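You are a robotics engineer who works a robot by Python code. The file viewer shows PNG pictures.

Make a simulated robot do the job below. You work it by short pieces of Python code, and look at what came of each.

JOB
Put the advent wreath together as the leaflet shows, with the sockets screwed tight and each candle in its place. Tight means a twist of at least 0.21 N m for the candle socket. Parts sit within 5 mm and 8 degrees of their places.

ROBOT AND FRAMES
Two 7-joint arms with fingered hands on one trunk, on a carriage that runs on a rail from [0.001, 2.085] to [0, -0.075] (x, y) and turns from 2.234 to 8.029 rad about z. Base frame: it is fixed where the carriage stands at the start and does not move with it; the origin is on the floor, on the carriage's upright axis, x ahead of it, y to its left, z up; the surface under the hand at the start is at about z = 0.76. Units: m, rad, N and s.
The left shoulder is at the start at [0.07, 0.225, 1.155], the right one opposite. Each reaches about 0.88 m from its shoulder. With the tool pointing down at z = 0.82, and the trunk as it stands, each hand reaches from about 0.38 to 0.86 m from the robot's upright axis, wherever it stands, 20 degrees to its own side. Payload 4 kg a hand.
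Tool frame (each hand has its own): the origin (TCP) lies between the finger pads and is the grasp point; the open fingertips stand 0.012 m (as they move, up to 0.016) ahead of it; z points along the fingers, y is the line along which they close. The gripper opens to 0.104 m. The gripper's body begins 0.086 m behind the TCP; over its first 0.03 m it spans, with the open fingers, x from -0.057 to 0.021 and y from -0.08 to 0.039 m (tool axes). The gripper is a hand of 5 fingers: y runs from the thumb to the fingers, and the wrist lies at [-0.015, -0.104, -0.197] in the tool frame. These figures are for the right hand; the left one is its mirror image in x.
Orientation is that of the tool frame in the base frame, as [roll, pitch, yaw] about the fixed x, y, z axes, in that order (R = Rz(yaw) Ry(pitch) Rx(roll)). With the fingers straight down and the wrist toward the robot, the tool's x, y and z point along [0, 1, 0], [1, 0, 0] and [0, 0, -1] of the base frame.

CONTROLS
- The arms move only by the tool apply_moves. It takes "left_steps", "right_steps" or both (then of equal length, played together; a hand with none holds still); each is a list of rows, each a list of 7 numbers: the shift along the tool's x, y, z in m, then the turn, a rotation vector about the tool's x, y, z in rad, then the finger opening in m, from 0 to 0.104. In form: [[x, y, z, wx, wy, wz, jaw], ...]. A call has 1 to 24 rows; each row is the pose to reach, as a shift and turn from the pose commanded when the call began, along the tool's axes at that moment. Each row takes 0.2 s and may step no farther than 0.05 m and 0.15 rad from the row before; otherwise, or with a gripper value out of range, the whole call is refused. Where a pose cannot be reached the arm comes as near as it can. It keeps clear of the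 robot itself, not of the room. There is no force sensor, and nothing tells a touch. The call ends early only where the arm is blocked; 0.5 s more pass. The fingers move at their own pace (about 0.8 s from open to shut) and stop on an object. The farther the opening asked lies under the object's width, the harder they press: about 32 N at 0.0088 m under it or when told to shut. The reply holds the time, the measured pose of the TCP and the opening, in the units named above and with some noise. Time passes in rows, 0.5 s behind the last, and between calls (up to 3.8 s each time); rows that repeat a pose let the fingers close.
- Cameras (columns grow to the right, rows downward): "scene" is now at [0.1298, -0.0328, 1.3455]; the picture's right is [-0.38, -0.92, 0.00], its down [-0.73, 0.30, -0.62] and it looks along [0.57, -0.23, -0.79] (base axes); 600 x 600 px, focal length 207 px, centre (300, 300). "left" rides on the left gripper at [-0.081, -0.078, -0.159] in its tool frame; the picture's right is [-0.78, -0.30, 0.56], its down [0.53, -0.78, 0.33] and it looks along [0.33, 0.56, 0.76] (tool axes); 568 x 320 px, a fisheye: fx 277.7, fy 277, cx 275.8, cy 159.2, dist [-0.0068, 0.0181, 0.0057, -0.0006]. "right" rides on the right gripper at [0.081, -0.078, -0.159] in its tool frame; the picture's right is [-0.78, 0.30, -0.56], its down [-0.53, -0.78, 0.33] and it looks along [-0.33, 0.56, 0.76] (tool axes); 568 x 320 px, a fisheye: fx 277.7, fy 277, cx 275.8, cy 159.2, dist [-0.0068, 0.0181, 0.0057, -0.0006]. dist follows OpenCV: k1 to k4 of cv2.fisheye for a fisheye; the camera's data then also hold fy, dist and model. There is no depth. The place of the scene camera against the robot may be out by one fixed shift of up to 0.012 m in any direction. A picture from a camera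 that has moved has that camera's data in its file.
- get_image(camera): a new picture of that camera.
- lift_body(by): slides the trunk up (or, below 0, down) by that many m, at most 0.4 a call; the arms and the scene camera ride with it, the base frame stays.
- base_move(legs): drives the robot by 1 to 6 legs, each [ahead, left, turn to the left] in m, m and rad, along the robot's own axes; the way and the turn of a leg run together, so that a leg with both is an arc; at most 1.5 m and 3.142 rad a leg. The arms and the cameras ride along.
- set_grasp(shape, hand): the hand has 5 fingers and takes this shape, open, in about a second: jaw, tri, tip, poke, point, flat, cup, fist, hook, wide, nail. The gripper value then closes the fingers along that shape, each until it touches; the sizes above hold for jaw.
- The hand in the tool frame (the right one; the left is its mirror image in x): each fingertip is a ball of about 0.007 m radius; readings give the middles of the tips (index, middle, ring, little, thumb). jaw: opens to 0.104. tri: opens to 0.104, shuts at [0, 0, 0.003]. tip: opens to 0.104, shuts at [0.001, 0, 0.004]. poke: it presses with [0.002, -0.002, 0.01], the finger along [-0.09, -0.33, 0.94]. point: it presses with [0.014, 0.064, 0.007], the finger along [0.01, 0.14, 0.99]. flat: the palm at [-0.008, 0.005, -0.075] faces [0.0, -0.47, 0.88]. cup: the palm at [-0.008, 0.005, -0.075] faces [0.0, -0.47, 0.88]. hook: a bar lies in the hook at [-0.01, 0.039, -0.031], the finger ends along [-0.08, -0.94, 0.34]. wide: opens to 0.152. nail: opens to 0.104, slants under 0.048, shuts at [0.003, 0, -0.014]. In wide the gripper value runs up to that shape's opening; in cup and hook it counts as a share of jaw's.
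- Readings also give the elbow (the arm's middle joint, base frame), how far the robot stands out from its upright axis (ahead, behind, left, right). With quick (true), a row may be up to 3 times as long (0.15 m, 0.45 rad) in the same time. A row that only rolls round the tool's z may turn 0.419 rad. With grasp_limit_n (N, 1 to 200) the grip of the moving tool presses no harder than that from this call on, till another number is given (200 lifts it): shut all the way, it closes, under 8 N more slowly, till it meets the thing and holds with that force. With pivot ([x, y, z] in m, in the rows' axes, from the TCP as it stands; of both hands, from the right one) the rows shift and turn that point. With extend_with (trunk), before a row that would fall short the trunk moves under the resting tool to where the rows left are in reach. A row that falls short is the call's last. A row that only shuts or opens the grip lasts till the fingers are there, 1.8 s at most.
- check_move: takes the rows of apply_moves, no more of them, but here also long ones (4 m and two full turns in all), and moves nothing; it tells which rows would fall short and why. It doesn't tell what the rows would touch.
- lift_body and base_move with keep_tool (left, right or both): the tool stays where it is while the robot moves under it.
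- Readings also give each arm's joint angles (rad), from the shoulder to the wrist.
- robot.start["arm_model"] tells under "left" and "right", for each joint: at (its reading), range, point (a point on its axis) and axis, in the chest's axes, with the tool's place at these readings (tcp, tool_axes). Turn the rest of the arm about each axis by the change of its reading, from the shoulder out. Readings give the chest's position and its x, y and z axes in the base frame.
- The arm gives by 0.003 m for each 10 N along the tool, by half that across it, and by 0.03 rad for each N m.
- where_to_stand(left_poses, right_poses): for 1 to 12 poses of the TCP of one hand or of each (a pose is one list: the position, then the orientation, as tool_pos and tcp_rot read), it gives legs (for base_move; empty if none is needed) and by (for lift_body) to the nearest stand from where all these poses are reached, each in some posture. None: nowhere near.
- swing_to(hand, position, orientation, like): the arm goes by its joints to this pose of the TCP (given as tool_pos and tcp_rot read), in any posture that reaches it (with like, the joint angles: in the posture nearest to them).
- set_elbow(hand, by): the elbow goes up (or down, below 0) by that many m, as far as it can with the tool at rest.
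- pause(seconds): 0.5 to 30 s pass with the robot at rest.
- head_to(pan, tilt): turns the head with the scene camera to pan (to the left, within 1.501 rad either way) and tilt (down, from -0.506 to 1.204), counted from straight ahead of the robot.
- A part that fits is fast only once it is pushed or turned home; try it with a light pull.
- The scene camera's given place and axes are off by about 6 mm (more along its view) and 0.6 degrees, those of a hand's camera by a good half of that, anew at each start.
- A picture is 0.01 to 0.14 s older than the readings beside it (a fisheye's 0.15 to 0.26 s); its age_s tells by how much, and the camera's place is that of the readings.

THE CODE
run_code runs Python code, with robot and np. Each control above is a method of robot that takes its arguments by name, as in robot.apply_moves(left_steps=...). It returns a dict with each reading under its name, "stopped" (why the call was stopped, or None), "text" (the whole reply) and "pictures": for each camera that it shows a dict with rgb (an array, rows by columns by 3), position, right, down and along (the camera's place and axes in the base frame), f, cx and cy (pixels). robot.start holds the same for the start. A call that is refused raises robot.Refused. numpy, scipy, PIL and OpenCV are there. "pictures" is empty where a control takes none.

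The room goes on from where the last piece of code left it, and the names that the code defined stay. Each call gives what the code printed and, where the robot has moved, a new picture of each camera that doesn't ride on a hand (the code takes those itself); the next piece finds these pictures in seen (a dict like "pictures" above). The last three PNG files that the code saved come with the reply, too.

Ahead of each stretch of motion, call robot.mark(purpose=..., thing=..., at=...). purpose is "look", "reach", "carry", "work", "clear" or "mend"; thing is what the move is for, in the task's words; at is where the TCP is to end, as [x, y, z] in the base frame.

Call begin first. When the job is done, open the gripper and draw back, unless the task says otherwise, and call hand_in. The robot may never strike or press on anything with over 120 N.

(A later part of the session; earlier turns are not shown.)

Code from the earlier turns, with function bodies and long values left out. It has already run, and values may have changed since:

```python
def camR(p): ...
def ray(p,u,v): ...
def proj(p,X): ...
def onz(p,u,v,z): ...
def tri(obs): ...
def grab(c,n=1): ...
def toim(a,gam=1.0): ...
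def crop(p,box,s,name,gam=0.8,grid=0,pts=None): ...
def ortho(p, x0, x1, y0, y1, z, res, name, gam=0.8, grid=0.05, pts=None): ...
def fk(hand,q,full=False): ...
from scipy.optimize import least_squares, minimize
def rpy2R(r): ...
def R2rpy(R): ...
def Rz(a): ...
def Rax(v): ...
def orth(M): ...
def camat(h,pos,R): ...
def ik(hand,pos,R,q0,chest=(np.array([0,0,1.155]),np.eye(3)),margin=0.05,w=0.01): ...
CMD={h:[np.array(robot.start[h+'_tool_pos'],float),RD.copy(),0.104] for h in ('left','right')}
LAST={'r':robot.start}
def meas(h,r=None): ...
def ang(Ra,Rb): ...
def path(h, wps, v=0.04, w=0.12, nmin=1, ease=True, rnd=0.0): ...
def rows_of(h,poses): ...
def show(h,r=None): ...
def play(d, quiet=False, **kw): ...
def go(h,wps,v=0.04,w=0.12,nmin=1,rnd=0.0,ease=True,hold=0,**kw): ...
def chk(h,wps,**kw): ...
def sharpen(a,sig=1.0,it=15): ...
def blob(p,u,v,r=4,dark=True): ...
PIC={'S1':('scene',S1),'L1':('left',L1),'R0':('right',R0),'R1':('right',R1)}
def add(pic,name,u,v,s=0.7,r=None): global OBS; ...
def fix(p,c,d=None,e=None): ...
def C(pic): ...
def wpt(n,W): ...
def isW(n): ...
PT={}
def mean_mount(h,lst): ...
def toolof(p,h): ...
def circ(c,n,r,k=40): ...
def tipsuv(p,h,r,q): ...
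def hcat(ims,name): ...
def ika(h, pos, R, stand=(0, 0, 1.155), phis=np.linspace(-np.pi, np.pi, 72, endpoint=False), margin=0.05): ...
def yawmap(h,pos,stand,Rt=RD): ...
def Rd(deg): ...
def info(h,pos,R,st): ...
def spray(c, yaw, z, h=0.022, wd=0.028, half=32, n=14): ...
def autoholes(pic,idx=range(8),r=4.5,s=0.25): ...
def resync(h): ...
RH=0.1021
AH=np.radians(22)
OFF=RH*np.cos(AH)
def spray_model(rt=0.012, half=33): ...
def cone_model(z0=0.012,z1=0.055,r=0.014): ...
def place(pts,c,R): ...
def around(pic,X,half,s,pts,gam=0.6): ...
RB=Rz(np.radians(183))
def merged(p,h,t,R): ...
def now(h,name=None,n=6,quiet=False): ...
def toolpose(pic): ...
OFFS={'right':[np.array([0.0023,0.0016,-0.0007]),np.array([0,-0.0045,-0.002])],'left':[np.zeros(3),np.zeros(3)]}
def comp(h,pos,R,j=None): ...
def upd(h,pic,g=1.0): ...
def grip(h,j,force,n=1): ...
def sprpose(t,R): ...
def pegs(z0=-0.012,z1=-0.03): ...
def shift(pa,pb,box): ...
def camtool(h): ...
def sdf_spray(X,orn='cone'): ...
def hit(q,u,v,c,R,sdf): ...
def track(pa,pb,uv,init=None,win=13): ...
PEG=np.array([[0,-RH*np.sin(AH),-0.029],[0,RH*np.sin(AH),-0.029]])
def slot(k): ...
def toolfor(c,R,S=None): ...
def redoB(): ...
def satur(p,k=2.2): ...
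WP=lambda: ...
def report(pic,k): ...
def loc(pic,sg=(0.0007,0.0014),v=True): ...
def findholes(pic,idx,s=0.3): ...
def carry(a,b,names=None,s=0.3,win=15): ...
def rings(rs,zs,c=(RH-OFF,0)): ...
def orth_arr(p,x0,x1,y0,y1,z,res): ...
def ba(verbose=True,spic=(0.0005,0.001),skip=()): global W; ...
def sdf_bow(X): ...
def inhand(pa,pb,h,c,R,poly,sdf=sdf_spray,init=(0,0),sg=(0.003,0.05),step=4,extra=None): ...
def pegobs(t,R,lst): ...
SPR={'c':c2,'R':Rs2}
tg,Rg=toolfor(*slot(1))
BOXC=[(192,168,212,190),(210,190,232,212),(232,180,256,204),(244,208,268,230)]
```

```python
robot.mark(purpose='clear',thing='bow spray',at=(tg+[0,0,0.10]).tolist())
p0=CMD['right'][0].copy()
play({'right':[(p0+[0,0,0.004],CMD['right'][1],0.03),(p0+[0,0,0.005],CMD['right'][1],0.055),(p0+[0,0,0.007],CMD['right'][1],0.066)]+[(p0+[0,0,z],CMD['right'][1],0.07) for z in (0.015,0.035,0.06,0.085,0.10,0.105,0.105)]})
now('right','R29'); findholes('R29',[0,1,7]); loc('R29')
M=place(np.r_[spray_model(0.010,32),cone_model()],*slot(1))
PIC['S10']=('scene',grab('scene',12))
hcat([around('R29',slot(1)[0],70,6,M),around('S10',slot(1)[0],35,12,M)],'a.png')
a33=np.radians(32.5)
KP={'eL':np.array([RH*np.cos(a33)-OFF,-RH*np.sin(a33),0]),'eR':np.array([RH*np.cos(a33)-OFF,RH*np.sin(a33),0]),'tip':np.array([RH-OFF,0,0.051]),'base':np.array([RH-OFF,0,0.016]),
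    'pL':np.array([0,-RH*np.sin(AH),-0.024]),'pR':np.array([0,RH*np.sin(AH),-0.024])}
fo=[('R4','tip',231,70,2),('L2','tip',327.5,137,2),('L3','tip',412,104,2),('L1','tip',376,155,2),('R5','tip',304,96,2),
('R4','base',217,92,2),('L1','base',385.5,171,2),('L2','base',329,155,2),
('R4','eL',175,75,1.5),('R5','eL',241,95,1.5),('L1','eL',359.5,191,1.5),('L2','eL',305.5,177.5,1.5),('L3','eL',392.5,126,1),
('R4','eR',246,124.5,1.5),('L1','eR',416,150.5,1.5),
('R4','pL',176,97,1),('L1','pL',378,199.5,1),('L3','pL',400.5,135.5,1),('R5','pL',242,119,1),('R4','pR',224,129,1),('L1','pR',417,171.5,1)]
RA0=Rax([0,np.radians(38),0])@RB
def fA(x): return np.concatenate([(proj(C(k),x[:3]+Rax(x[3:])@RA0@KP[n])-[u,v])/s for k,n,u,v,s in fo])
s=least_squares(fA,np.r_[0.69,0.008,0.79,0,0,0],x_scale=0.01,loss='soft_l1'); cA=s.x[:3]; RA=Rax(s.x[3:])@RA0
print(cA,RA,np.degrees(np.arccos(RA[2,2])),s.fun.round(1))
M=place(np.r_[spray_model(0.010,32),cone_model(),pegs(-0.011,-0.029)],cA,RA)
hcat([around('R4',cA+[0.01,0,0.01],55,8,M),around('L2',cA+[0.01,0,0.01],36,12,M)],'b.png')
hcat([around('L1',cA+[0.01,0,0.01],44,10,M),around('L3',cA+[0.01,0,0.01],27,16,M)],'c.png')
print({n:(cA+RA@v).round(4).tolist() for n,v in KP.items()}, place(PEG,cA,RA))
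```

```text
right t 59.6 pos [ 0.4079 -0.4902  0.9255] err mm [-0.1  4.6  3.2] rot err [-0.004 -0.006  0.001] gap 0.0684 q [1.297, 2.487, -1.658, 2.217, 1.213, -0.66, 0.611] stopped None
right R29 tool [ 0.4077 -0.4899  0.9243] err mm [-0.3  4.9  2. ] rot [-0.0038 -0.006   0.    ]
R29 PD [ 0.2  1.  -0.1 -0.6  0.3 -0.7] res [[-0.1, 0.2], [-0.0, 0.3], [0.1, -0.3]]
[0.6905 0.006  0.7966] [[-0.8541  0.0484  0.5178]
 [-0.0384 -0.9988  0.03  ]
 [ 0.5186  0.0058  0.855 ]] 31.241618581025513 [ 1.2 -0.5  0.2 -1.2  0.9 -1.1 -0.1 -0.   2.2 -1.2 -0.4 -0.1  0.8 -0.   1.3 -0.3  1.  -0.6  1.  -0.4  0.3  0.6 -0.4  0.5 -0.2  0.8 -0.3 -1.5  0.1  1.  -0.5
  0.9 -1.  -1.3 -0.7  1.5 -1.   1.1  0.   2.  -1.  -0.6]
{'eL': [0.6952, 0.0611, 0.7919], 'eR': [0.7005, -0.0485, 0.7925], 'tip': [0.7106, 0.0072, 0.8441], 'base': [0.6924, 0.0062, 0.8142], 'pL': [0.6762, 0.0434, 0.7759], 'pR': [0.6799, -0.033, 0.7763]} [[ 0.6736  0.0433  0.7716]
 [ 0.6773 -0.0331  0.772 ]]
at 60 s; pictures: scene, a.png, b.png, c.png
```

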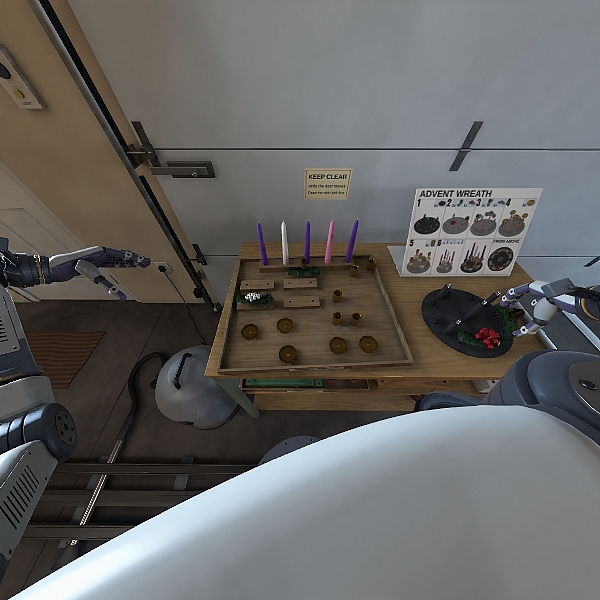

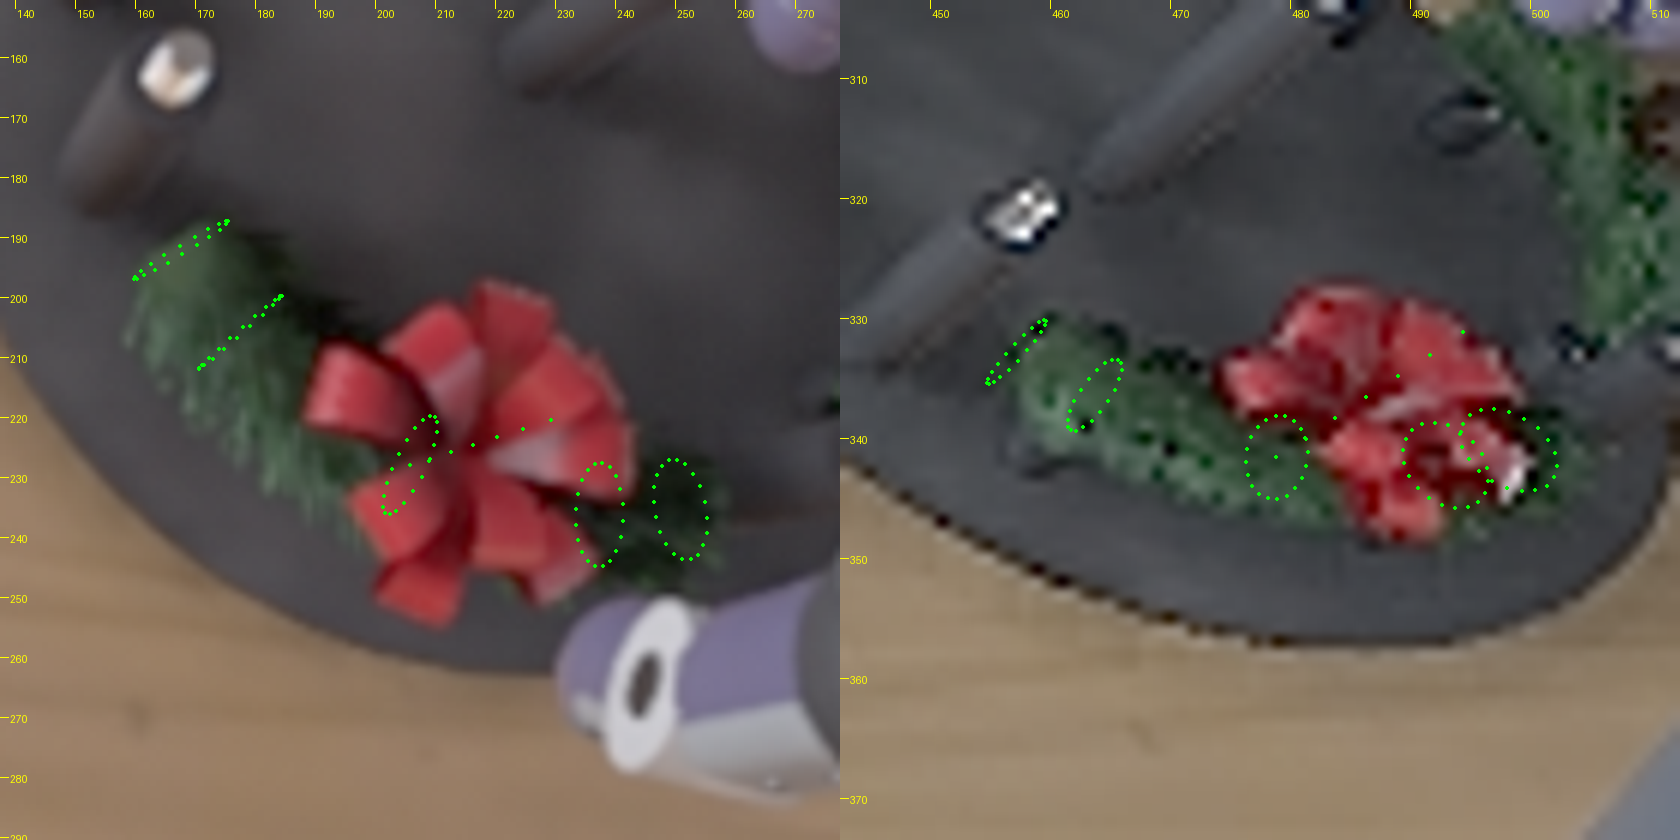

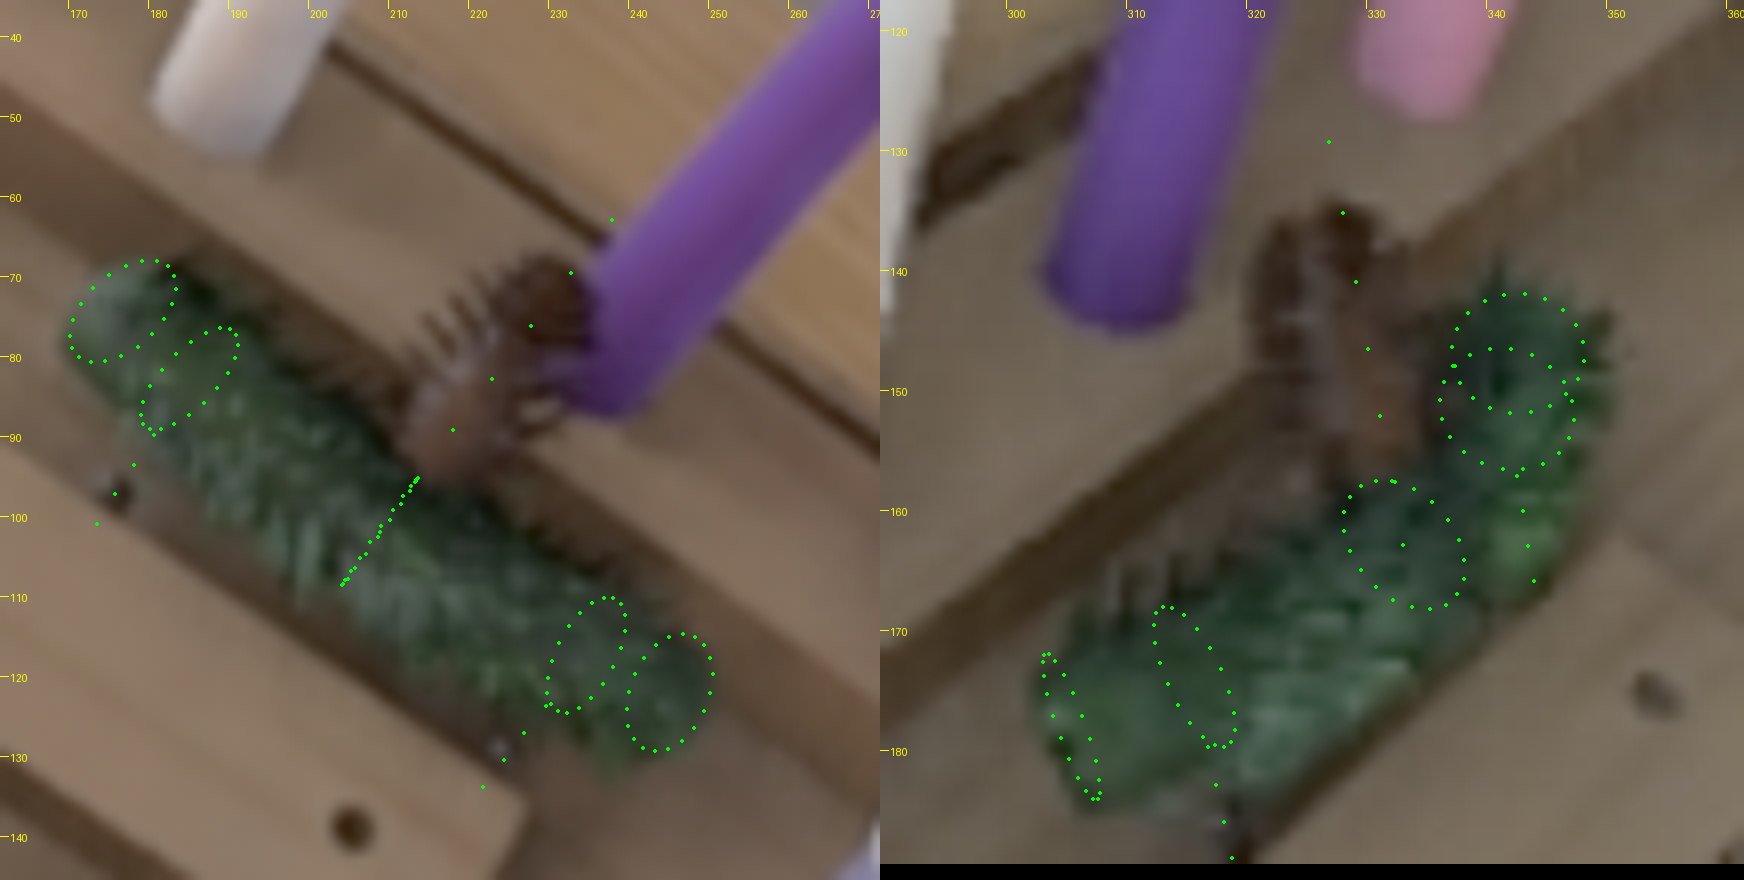

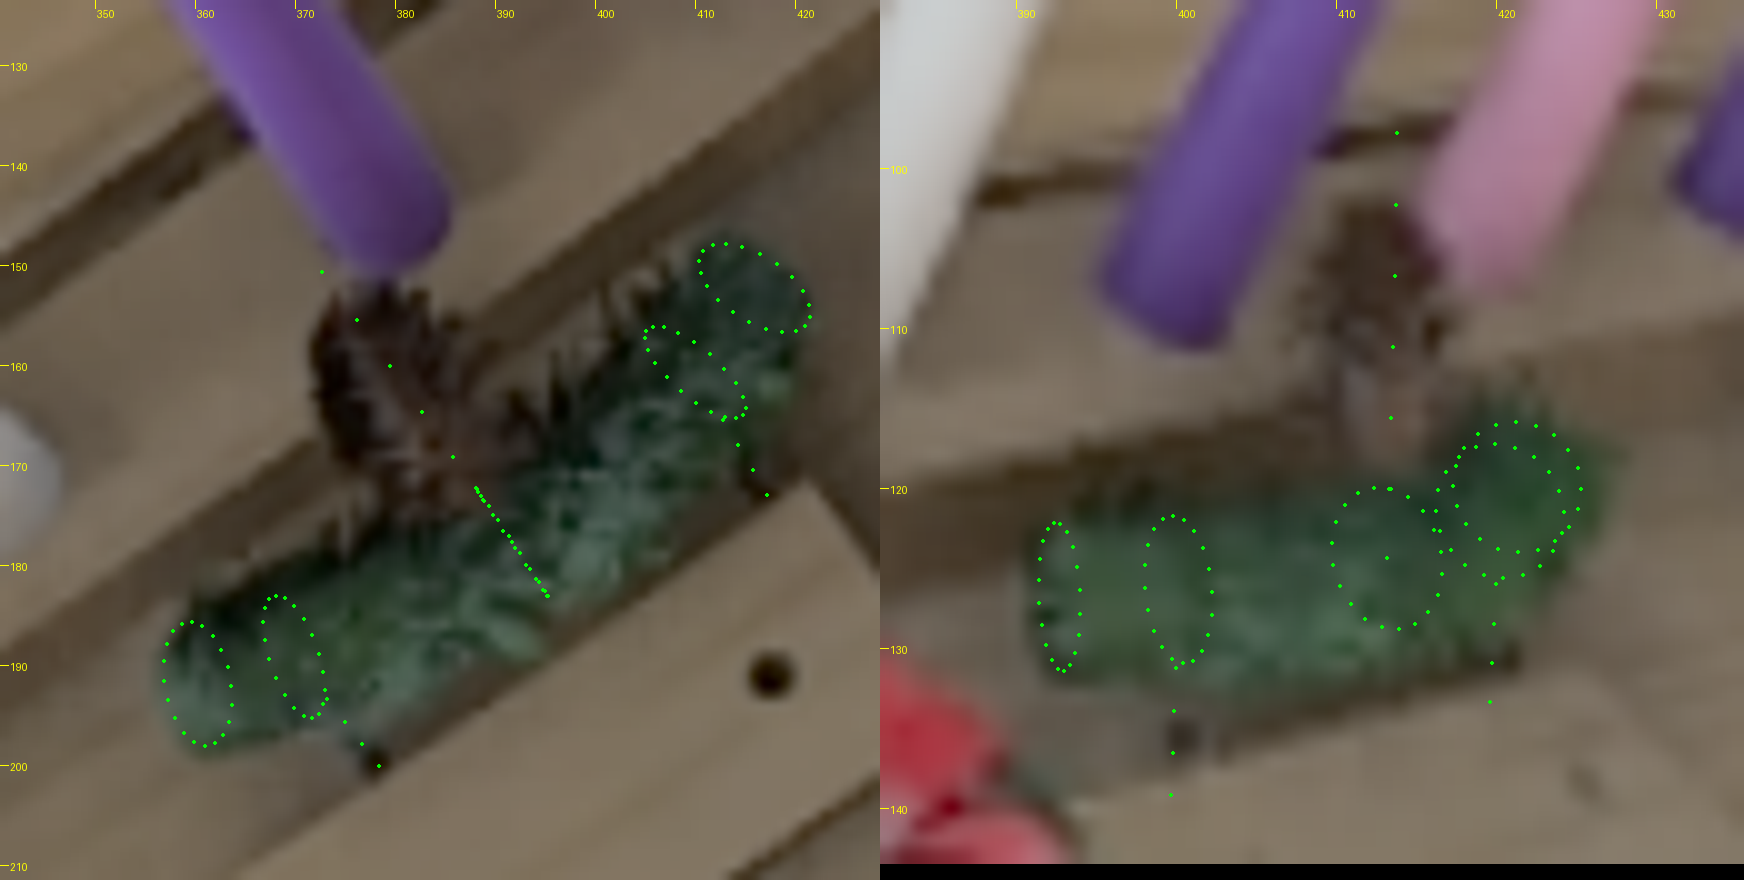

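```python
ST=(0,0.3778,1.154)
def Rpick(b): return Rz(np.radians(2.6))@Rax([0,-np.radians(b),0])@Rd(90)
gA=cA+RA@np.array([RH-OFF,0,0.035]); print(gA)
for b in (18,22,26):
    Rp=Rpick(b); S_={'c':Rp.T@(cA-(gA-Rp@[0,0,0.003])),'R':Rp.T@RA}; t,R=toolfor(*slot(0),S_)
    print(b,Rp[:,2],info('right',gA,Rp,ST),'place',t,R[:,2],info('right',t,R,ST),info('right',t+[0,0,0.1],R,ST),'cam',camat('right',t,R)['position'],'wrist',t+R@[-0.015,-0.104,-0.197])
Rp=Rpick(22); tA=gA-Rp@[0,0,0.003]
S_={'c':Rp.T@(cA-tA),'R':Rp.T@RA}; t,R=toolfor(*slot(0),S_)
for nm,pp,RR in (('pick',tA,Rp),('place',t,R)):
    Q,E=ika('right',pp,RR,ST); print(nm,'elbow z',E[:,2].min(),E[:,2].max())
OFFS['right']=[np.array([0.0015,0.003,0.0]),np.array([0.0,-0.004,-0.004])]
wps=[comp('right',(0.50,-0.28,0.94),Rax([0,-0.15,0])@Rd(35),0.06),comp('right',(0.61,-0.02,0.93),Rp,0.052),comp('right',tA-Rp@[0,0,0.06],Rp,0.052)]
chk('right',wps+[comp('right',tA,Rp),comp('right',tA+[-0.03,0,0.1],Rp),comp('right',t+[0,0.05,0.1],R),comp('right',t,R)],rnd=1.0)
print(proj(camtool('right'),place(np.r_[PEG,list(KP.values())],S_['c'],S_['R'])))
```

```text
[0.7023 0.0067 0.8304]
18 [ 0.3087  0.014  -0.9511] 76/1.14  place [ 0.5292 -0.4161  0.8365] [-0.176  -0.7367 -0.6529] 48/0.32  62/0.29  cam [ 0.4935 -0.2293  0.8774] wrist [ 0.4604 -0.2557  0.9758]
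22 [ 0.3742  0.017  -0.9272] 74/1.08  place [ 0.5292 -0.4159  0.8364] [-0.1868 -0.7791 -0.5985] 46/0.28  52/0.30  cam [ 0.4942 -0.2268  0.8651] wrist [ 0.4628 -0.2464  0.9656]
26 [ 0.4379  0.0199 -0.8988] 71/1.02  place [ 0.5292 -0.4158  0.8362] [-0.1966 -0.8176 -0.5411] 44/0.27  46/0.32  cam [ 0.4946 -0.2251  0.8526] wrist [ 0.4649 -0.2379  0.9547]
pick elbow z 0.8884822770303752 1.2307348843214962
place elbow z 0.8926528147025309 1.2809063584160925
every row is in reach
right fingertips at the last pose, as now bent (base frame): [[0.569, -0.424, 0.829], [0.566, -0.433, 0.842], [0.527, -0.385, 0.891], [0.526, -0.386, 0.904], [0.485, -0.408, 0.837]]
[[207.2507 150.8933]
 [166.6608 229.6678]
 [246.2019 149.6524]
 [194.9375 266.2978]
 [285.1198 211.5025]
 [238.4561 198.7421]
 [212.384  152.1761]
 [172.1921 231.8452]]
at 60 s; pictures: scene
```

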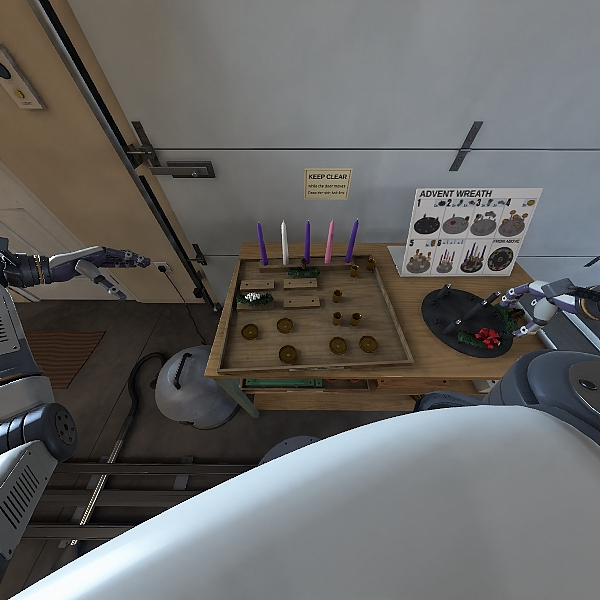

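```python
robot.mark(purpose='reach',thing='second cone spray',at=tA.tolist())
go('right',wps,rnd=1.2,hold=1)
now('right','R30'); now('left','L6',quiet=True)
M=place(np.r_[spray_model(0.010,32),cone_model(),pegs(-0.011,-0.029)],cA,RA)
crop(PIC['R30'][1],(60,40,380,320),5,'a.png',grid=20,gam=0.6,pts=proj(C('R30'),np.r_[M,list(PT.values())]))
crop(PIC['L6'][1],(370,0,520,160),8,'b.png',grid=20,gam=0.7)
```

```text
right t 64.4 pos [0.6782 0.0064 0.891 ] err mm [1.  3.7 2.2] rot err [-0.    -0.007 -0.003] gap 0.0518 q [1.255, 0.967, -1.353, 1.602, 1.539, -0.806, -0.813] stopped None
right R30 tool [0.678  0.0072 0.8905] err mm [0.8 4.5 1.7] rot [-0.0002 -0.0073 -0.0018]
at 64 s; pictures: scene, a.png, b.png
```

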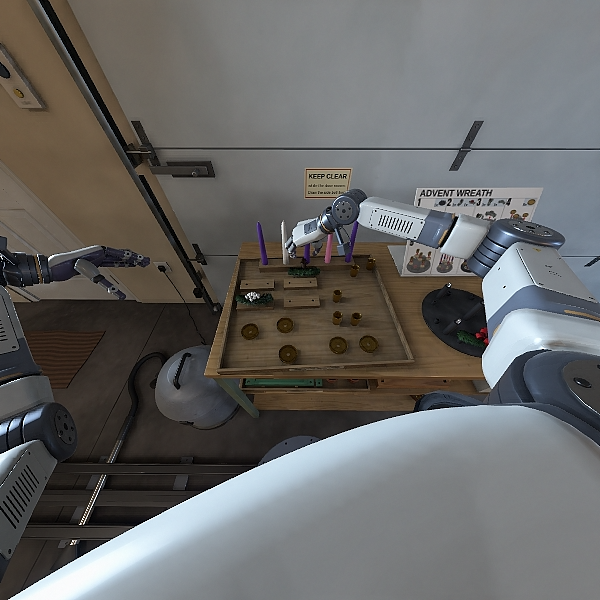

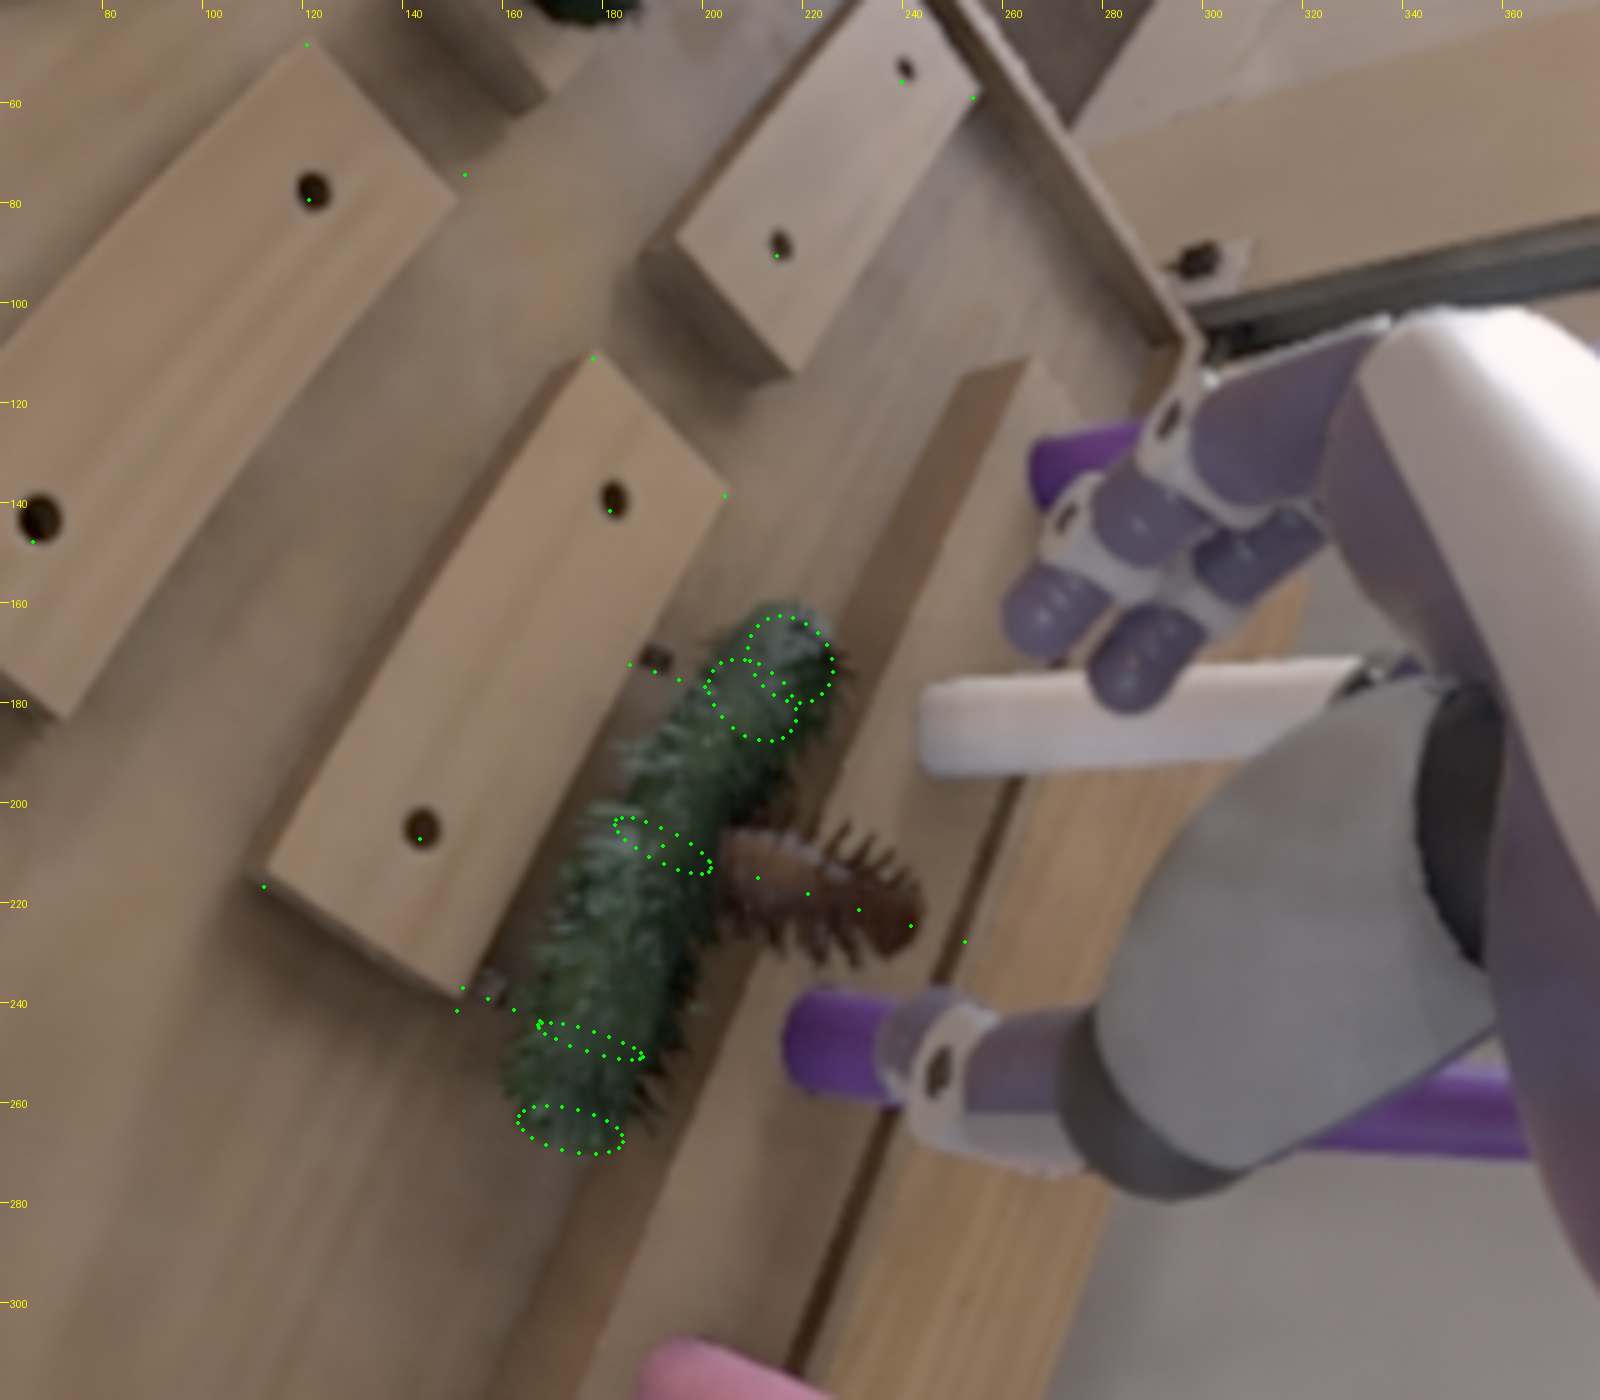

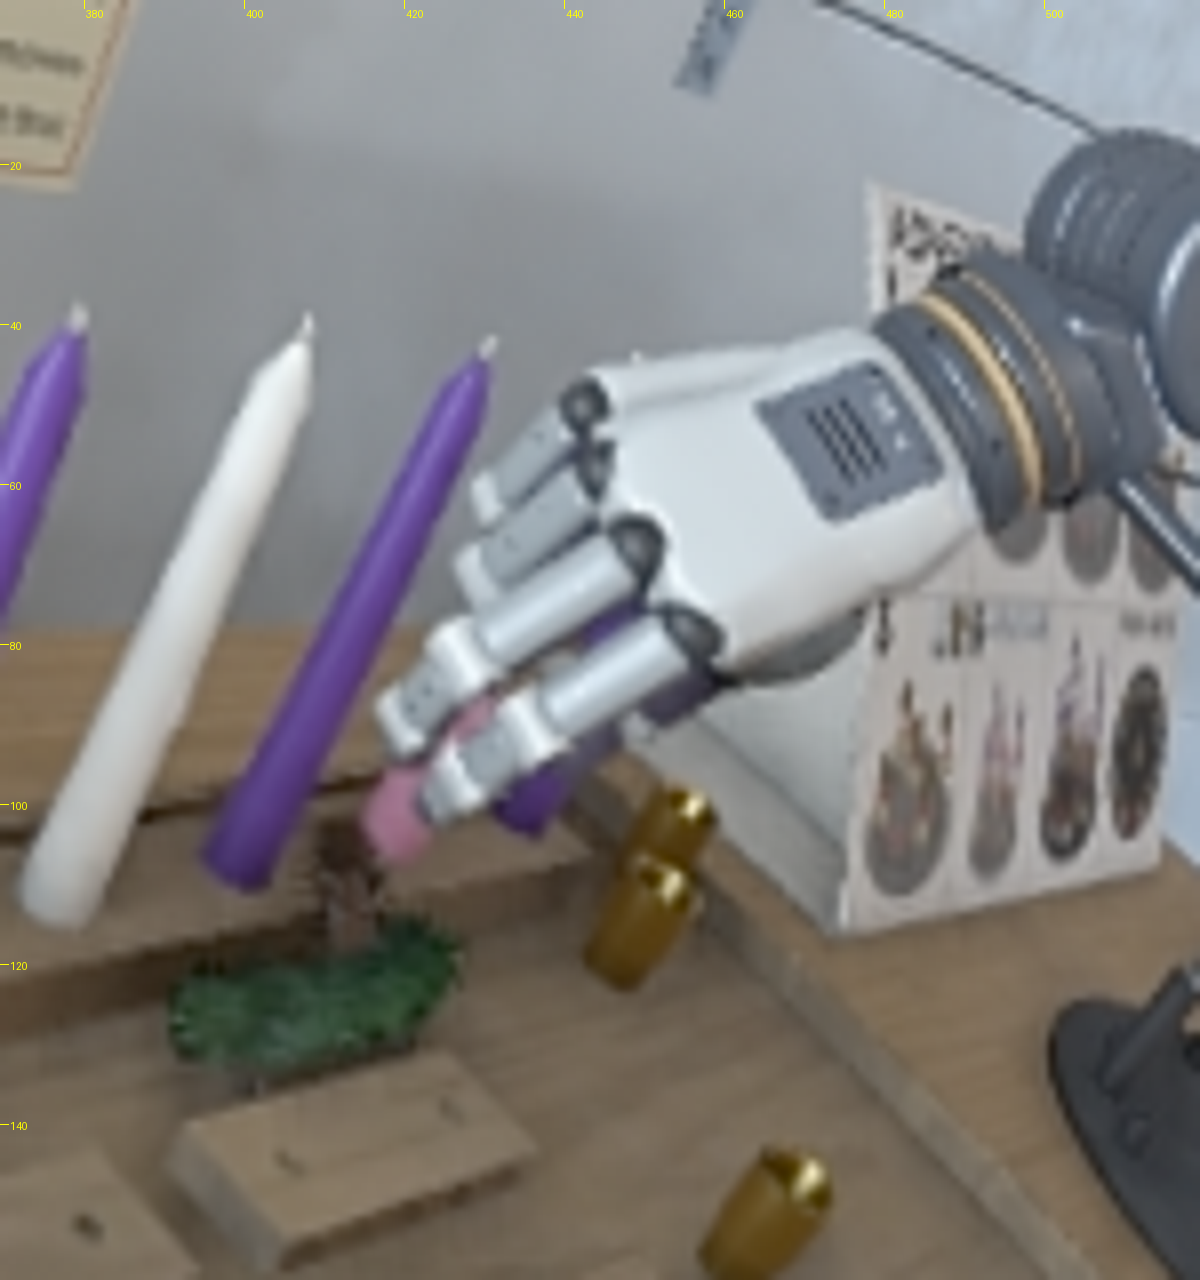

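```python
for n,uv,r_ in [('bA0',(182.3,139.3),5.3),('bA1',(144,205.2),6),('bB0',(122.3,77.5),5.7),('bB1',(67.5,143.2),7),('bC0',(240.6,53.2),3.5),('bC1',(215.6,88.4),4)]: add('R30',n,*uv,0.25,r=r_)
for n,uv in [('kA0',(205.5,137.3)),('kA3',(179,109)),('kA2',(112.5,214)),('kA1',(151.5,239.3)),('kB3',(121,46.5)),('kB0',(151.3,79)),('kC0',(256,57.3))]: add('R30',n,*uv,0.7)
ba(1); print({k:PT[k].round(4).tolist() for k in PT if k[0]=='b'})
fo2=fo+[('R30','tip',243,224,1.5),('R30','base',206,212,1.5),('R30','pL',190.5,171.3,0.8),('R30','pR',157.5,237,0.8),('R30','eL',217.5,168.5,1.5),('R30','eR',174,263,1.5)]
def fA(x): return np.concatenate([(proj(C(k),x[:3]+Rax(x[3:])@RA0@KP[n])-[u,v])/s for k,n,u,v,s in fo2])
s=least_squares(fA,np.r_[0.69,0.008,0.79,0,0,0],x_scale=0.01,loss='soft_l1'); cA=s.x[:3]; RA=Rax(s.x[3:])@RA0
print(cA,np.degrees(np.arccos(RA[2,2])),s.fun[-12:].round(1))
gA=cA+RA@np.array([RH-OFF,0,0.034]); tA=gA-Rp@[0,0,0.003]; print(gA)
upd('right','R30')
go('right',[comp('right',tA-Rp@[0,0,0.02],Rp,0.05),comp('right',tA,Rp,0.048)],v=0.018,hold=1)
now('right','R31'); now('left','L7',quiet=True)
M=place(np.r_[spray_model(0.010,32),cone_model(),pegs(-0.011,-0.029)],cA,RA)
hcat([crop(PIC['R31'][1],(140,100,340,300),5,None,grid=20,gam=0.6,pts=proj(C('R31'),np.r_[M,list(PT.values())])),crop(PIC['L7'][1],(380,40,480,165),8,None,grid=20,gam=0.7)],'a.png')
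```

```text
cost 80.6 nobs 245
scene [  0.1   4.9   7.4  -2.7  -9.8 -13. ] sd [2.5 2.5 1.3 3.5 3.1 1.5]
left [ 1.4  4.   4.2 -3.6  4.3  5.1] sd [1.1 1.4 1.4 2.8 2.4 2.1]
right [ 4.3  2.7 -0.9 -4.3  4.3 -5. ] sd [0.7 0.5 0.8 1.2 1.2 0.9]
W [ 0.5044 -0.5173  2.9011  0.1022  0.3846  0.782   0.1018  0.8416  0.8623] deg [166.2204  22.0365] sd [0.3 0.3 1.2 0.2 0.6 1.1 0.2 1.1 1. ]
big []
{'bA0': [0.644, 0.0585, 0.7846], 'bA1': [0.6482, -0.0178, 0.7842], 'bB0': [0.559, 0.054, 0.7847], 'bB1': [0.5631, -0.0226, 0.7848], 'bC0': [0.6358, 0.2136, 0.7849], 'bC1': [0.6397, 0.1369, 0.7853]}
[0.6902 0.0064 0.7964] 30.96862303152008 [ 0.1 -0.3  1.   0.1 -0.3  0.2 -0.7  0.   0.7  0.2  0.1  0.9]
[0.7014 0.0067 0.8293]
offs [1.2 3.9 1.4] [-0.0009 -0.0074 -0.0023]
right t 65.9 pos [0.6999 0.0061 0.8319] err mm [0.8 3.3 1.2] rot err [-0.002 -0.001 -0.001] gap 0.0485 q [1.175, 0.894, -1.372, 1.44, 1.593, -0.724, -0.958] stopped None
right R31 tool [0.6993 0.0074 0.8323] err mm [0.2 4.6 1.6] rot [-0.0011 -0.0006 -0.0004]
at 66 s; pictures: scene, a.png
```

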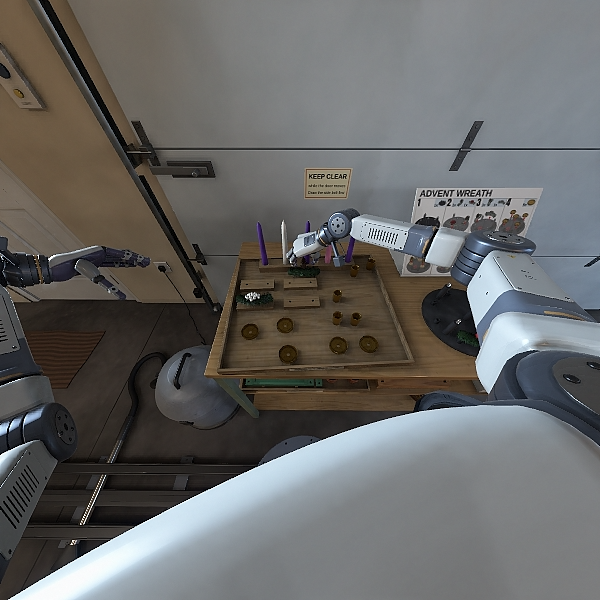

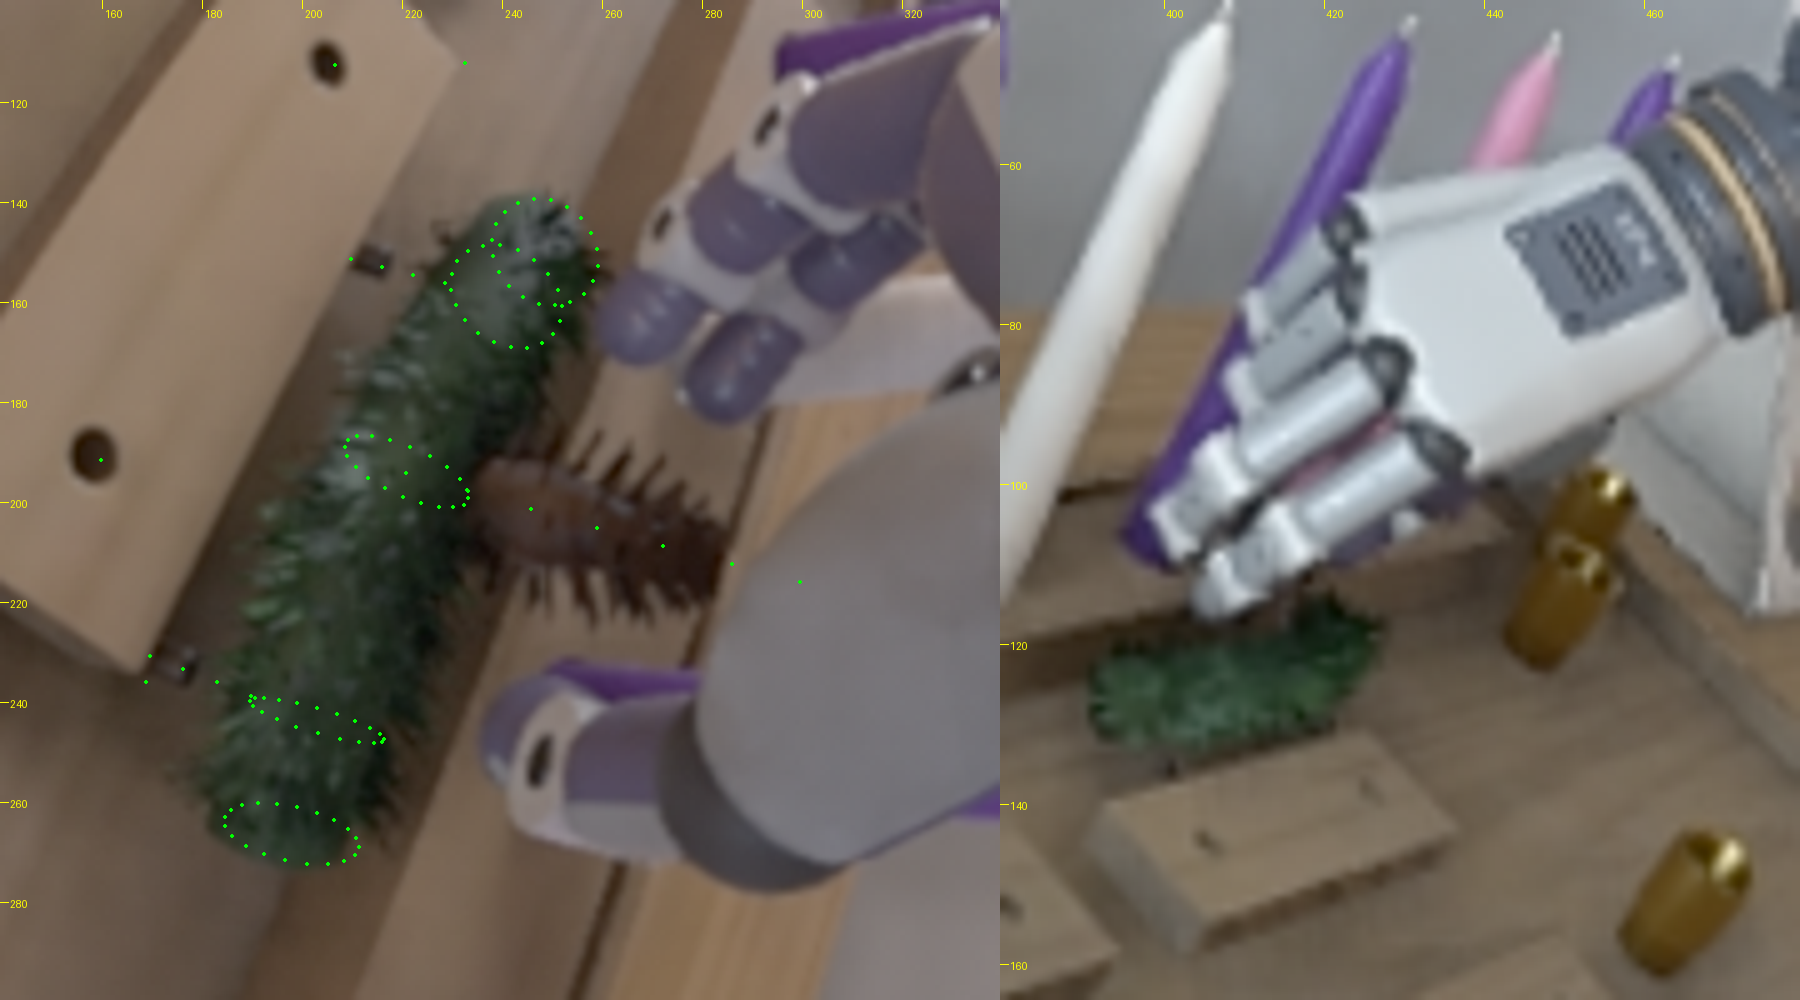

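```python
add('R31','bA0',205,112,0.25,r=6); add('R31','bA1',158.3,190.3,0.25,r=7); loc('R31')
grip('right',0.0,20,n=2)
now('right','R32')
add('R32','bA0',205,112,0.25,r=6); add('R32','bA1',158.3,190.3,0.25,r=7); loc('R32')
hcat([crop(PIC[k][1],(140,110,320,290),5,None,grid=20,gam=0.6,pts=proj(C(k),M)) for k in ('R31','R32')],'a.png')
```

```text
R31 PD [ 1.1  0.4 -0.1 -0.1  0.7 -0.2] res [[0.1, -0.1], [0.0, 0.1]]
right t 67.8 pos [0.6998 0.0057 0.8323] err mm [0.7 2.9 1.6] rot err [-0.002 -0.001 -0.001] gap 0.0165 q [1.176, 0.895, -1.374, 1.442, 1.593, -0.724, -0.956] stopped None
[[0.0082, 0.0165, 0.0039], [-0.0094, 0.0098, 0.0048], [-0.0245, -0.0068, -0.0563], [-0.0358, -0.0078, -0.0633], [0.0005, -0.018, 0.0034]]
right R32 tool [0.6992 0.007  0.8327] err mm [0.1 4.2 2. ] rot [-0.0013 -0.001  -0.0005]
R32 PD [ 0.5  0.3  0.5 -0.4  0.5 -0.1] res [[0.0, 0.1], [0.1, -0.1]]
at 68 s; pictures: scene, a.png
```

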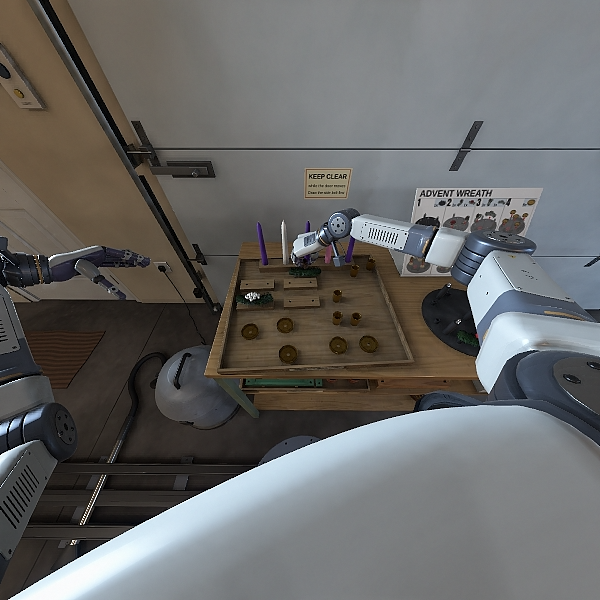

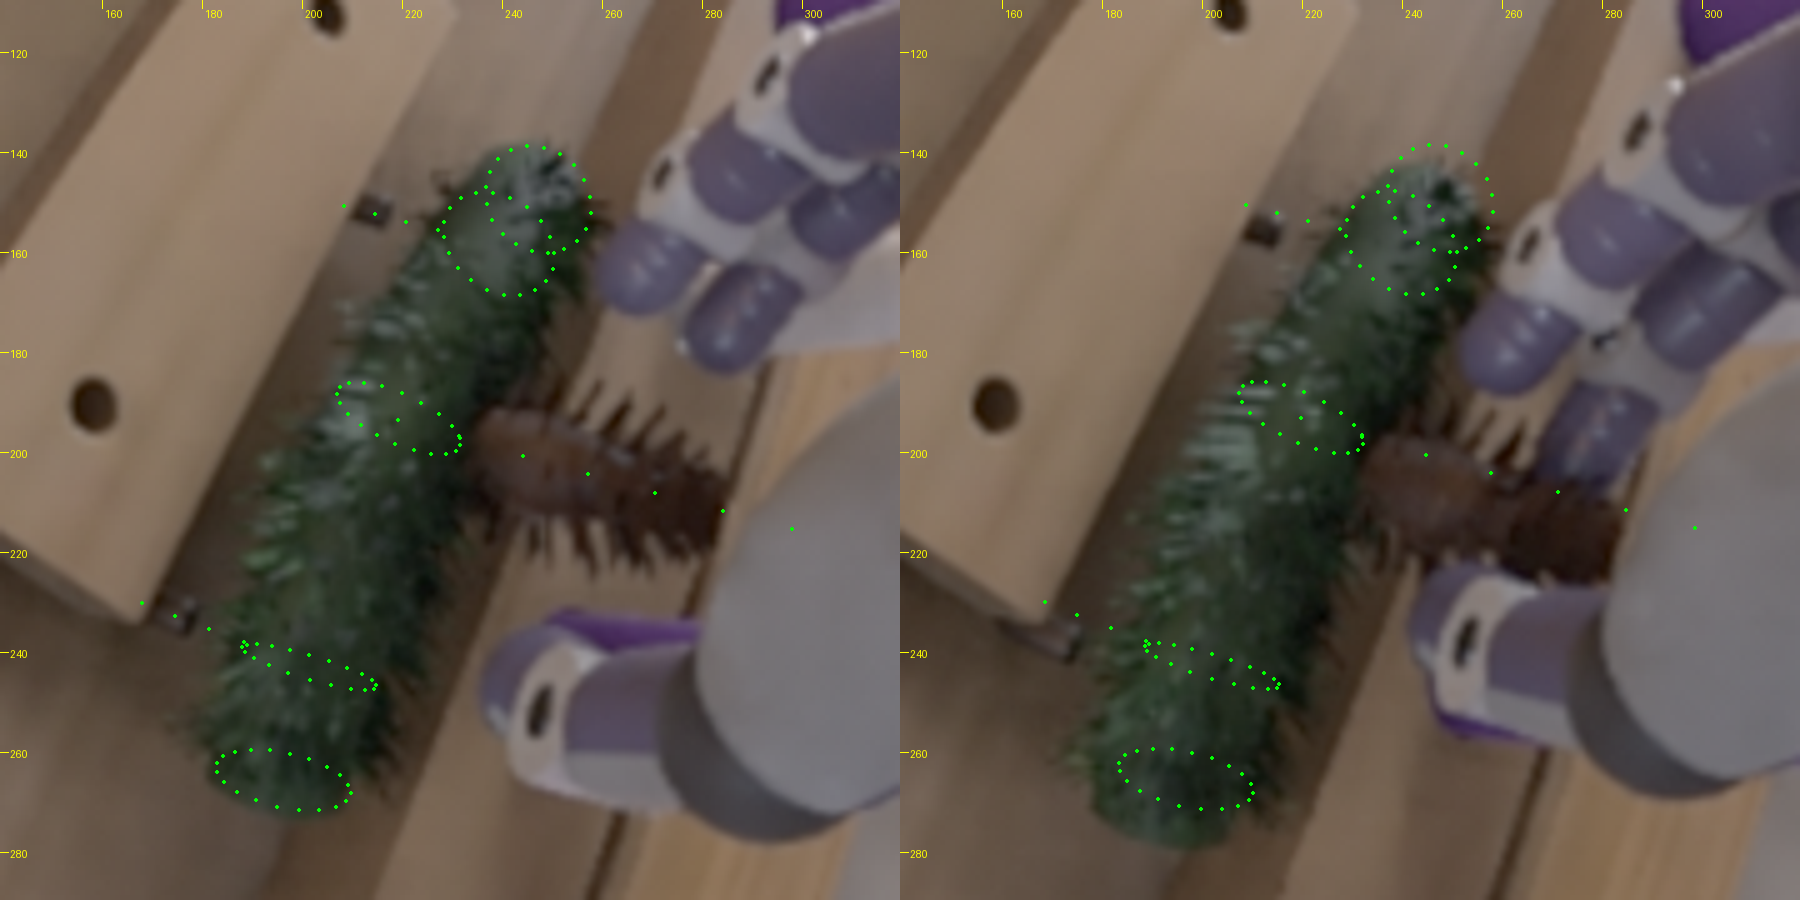

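```python
robot.mark(purpose='carry',thing='second cone spray',at=[0.529,-0.416,0.836])
p0=CMD['right'][0].copy()
go('right',[(p0+[-0.001,0,0.025],None,None),(p0+[-0.05,-0.01,0.075],None,None)],v=0.016,rnd=0.7,hold=1)
print(LAST['r']['right_fingertips'])
now('right','R33'); now('left','L8',quiet=True); PIC['S11']=('scene',grab('scene',10))
t31,R31_=toolpose('R31'); c0=R31_.T@(cA-t31); Rs0=R31_.T@RA
t,R=toolpose('R33')
M=place(np.r_[spray_model(0.010,32),cone_model(),pegs(-0.011,-0.029)],t+R@c0,R@Rs0)
crop(PIC['R33'][1],(140,110,320,300),8,'a.png',grid=10,gam=0.55,pts=proj(C('R33'),M))
hcat([around('L8',t+R@c0,35,13,M[-8:]),around('S11',t+R@c0,30,15,M[-8:])],'b.png')
```

```text
right t 70.1 pos [ 0.651  -0.0041  0.9067] err mm [1.9 3.1 1. ] rot err [-0.002 -0.001 -0.001] gap 0.0 q [1.309, 1.045, -1.388, 1.737, 1.531, -0.819, -0.726] stopped None
[[0.0092, 0.0062, 0.0036], [-0.0092, 0.0032, 0.0039], [-0.0249, -0.007, -0.0545], [-0.0356, -0.0083, -0.0619], [0.0008, -0.0062, 0.003]]
right R33 tool [ 0.65   -0.004   0.9073] err mm [0.9 3.2 1.6] rot [-0.0022 -0.0016 -0.0007]
at 70 s; pictures: scene, a.png, b.png
```

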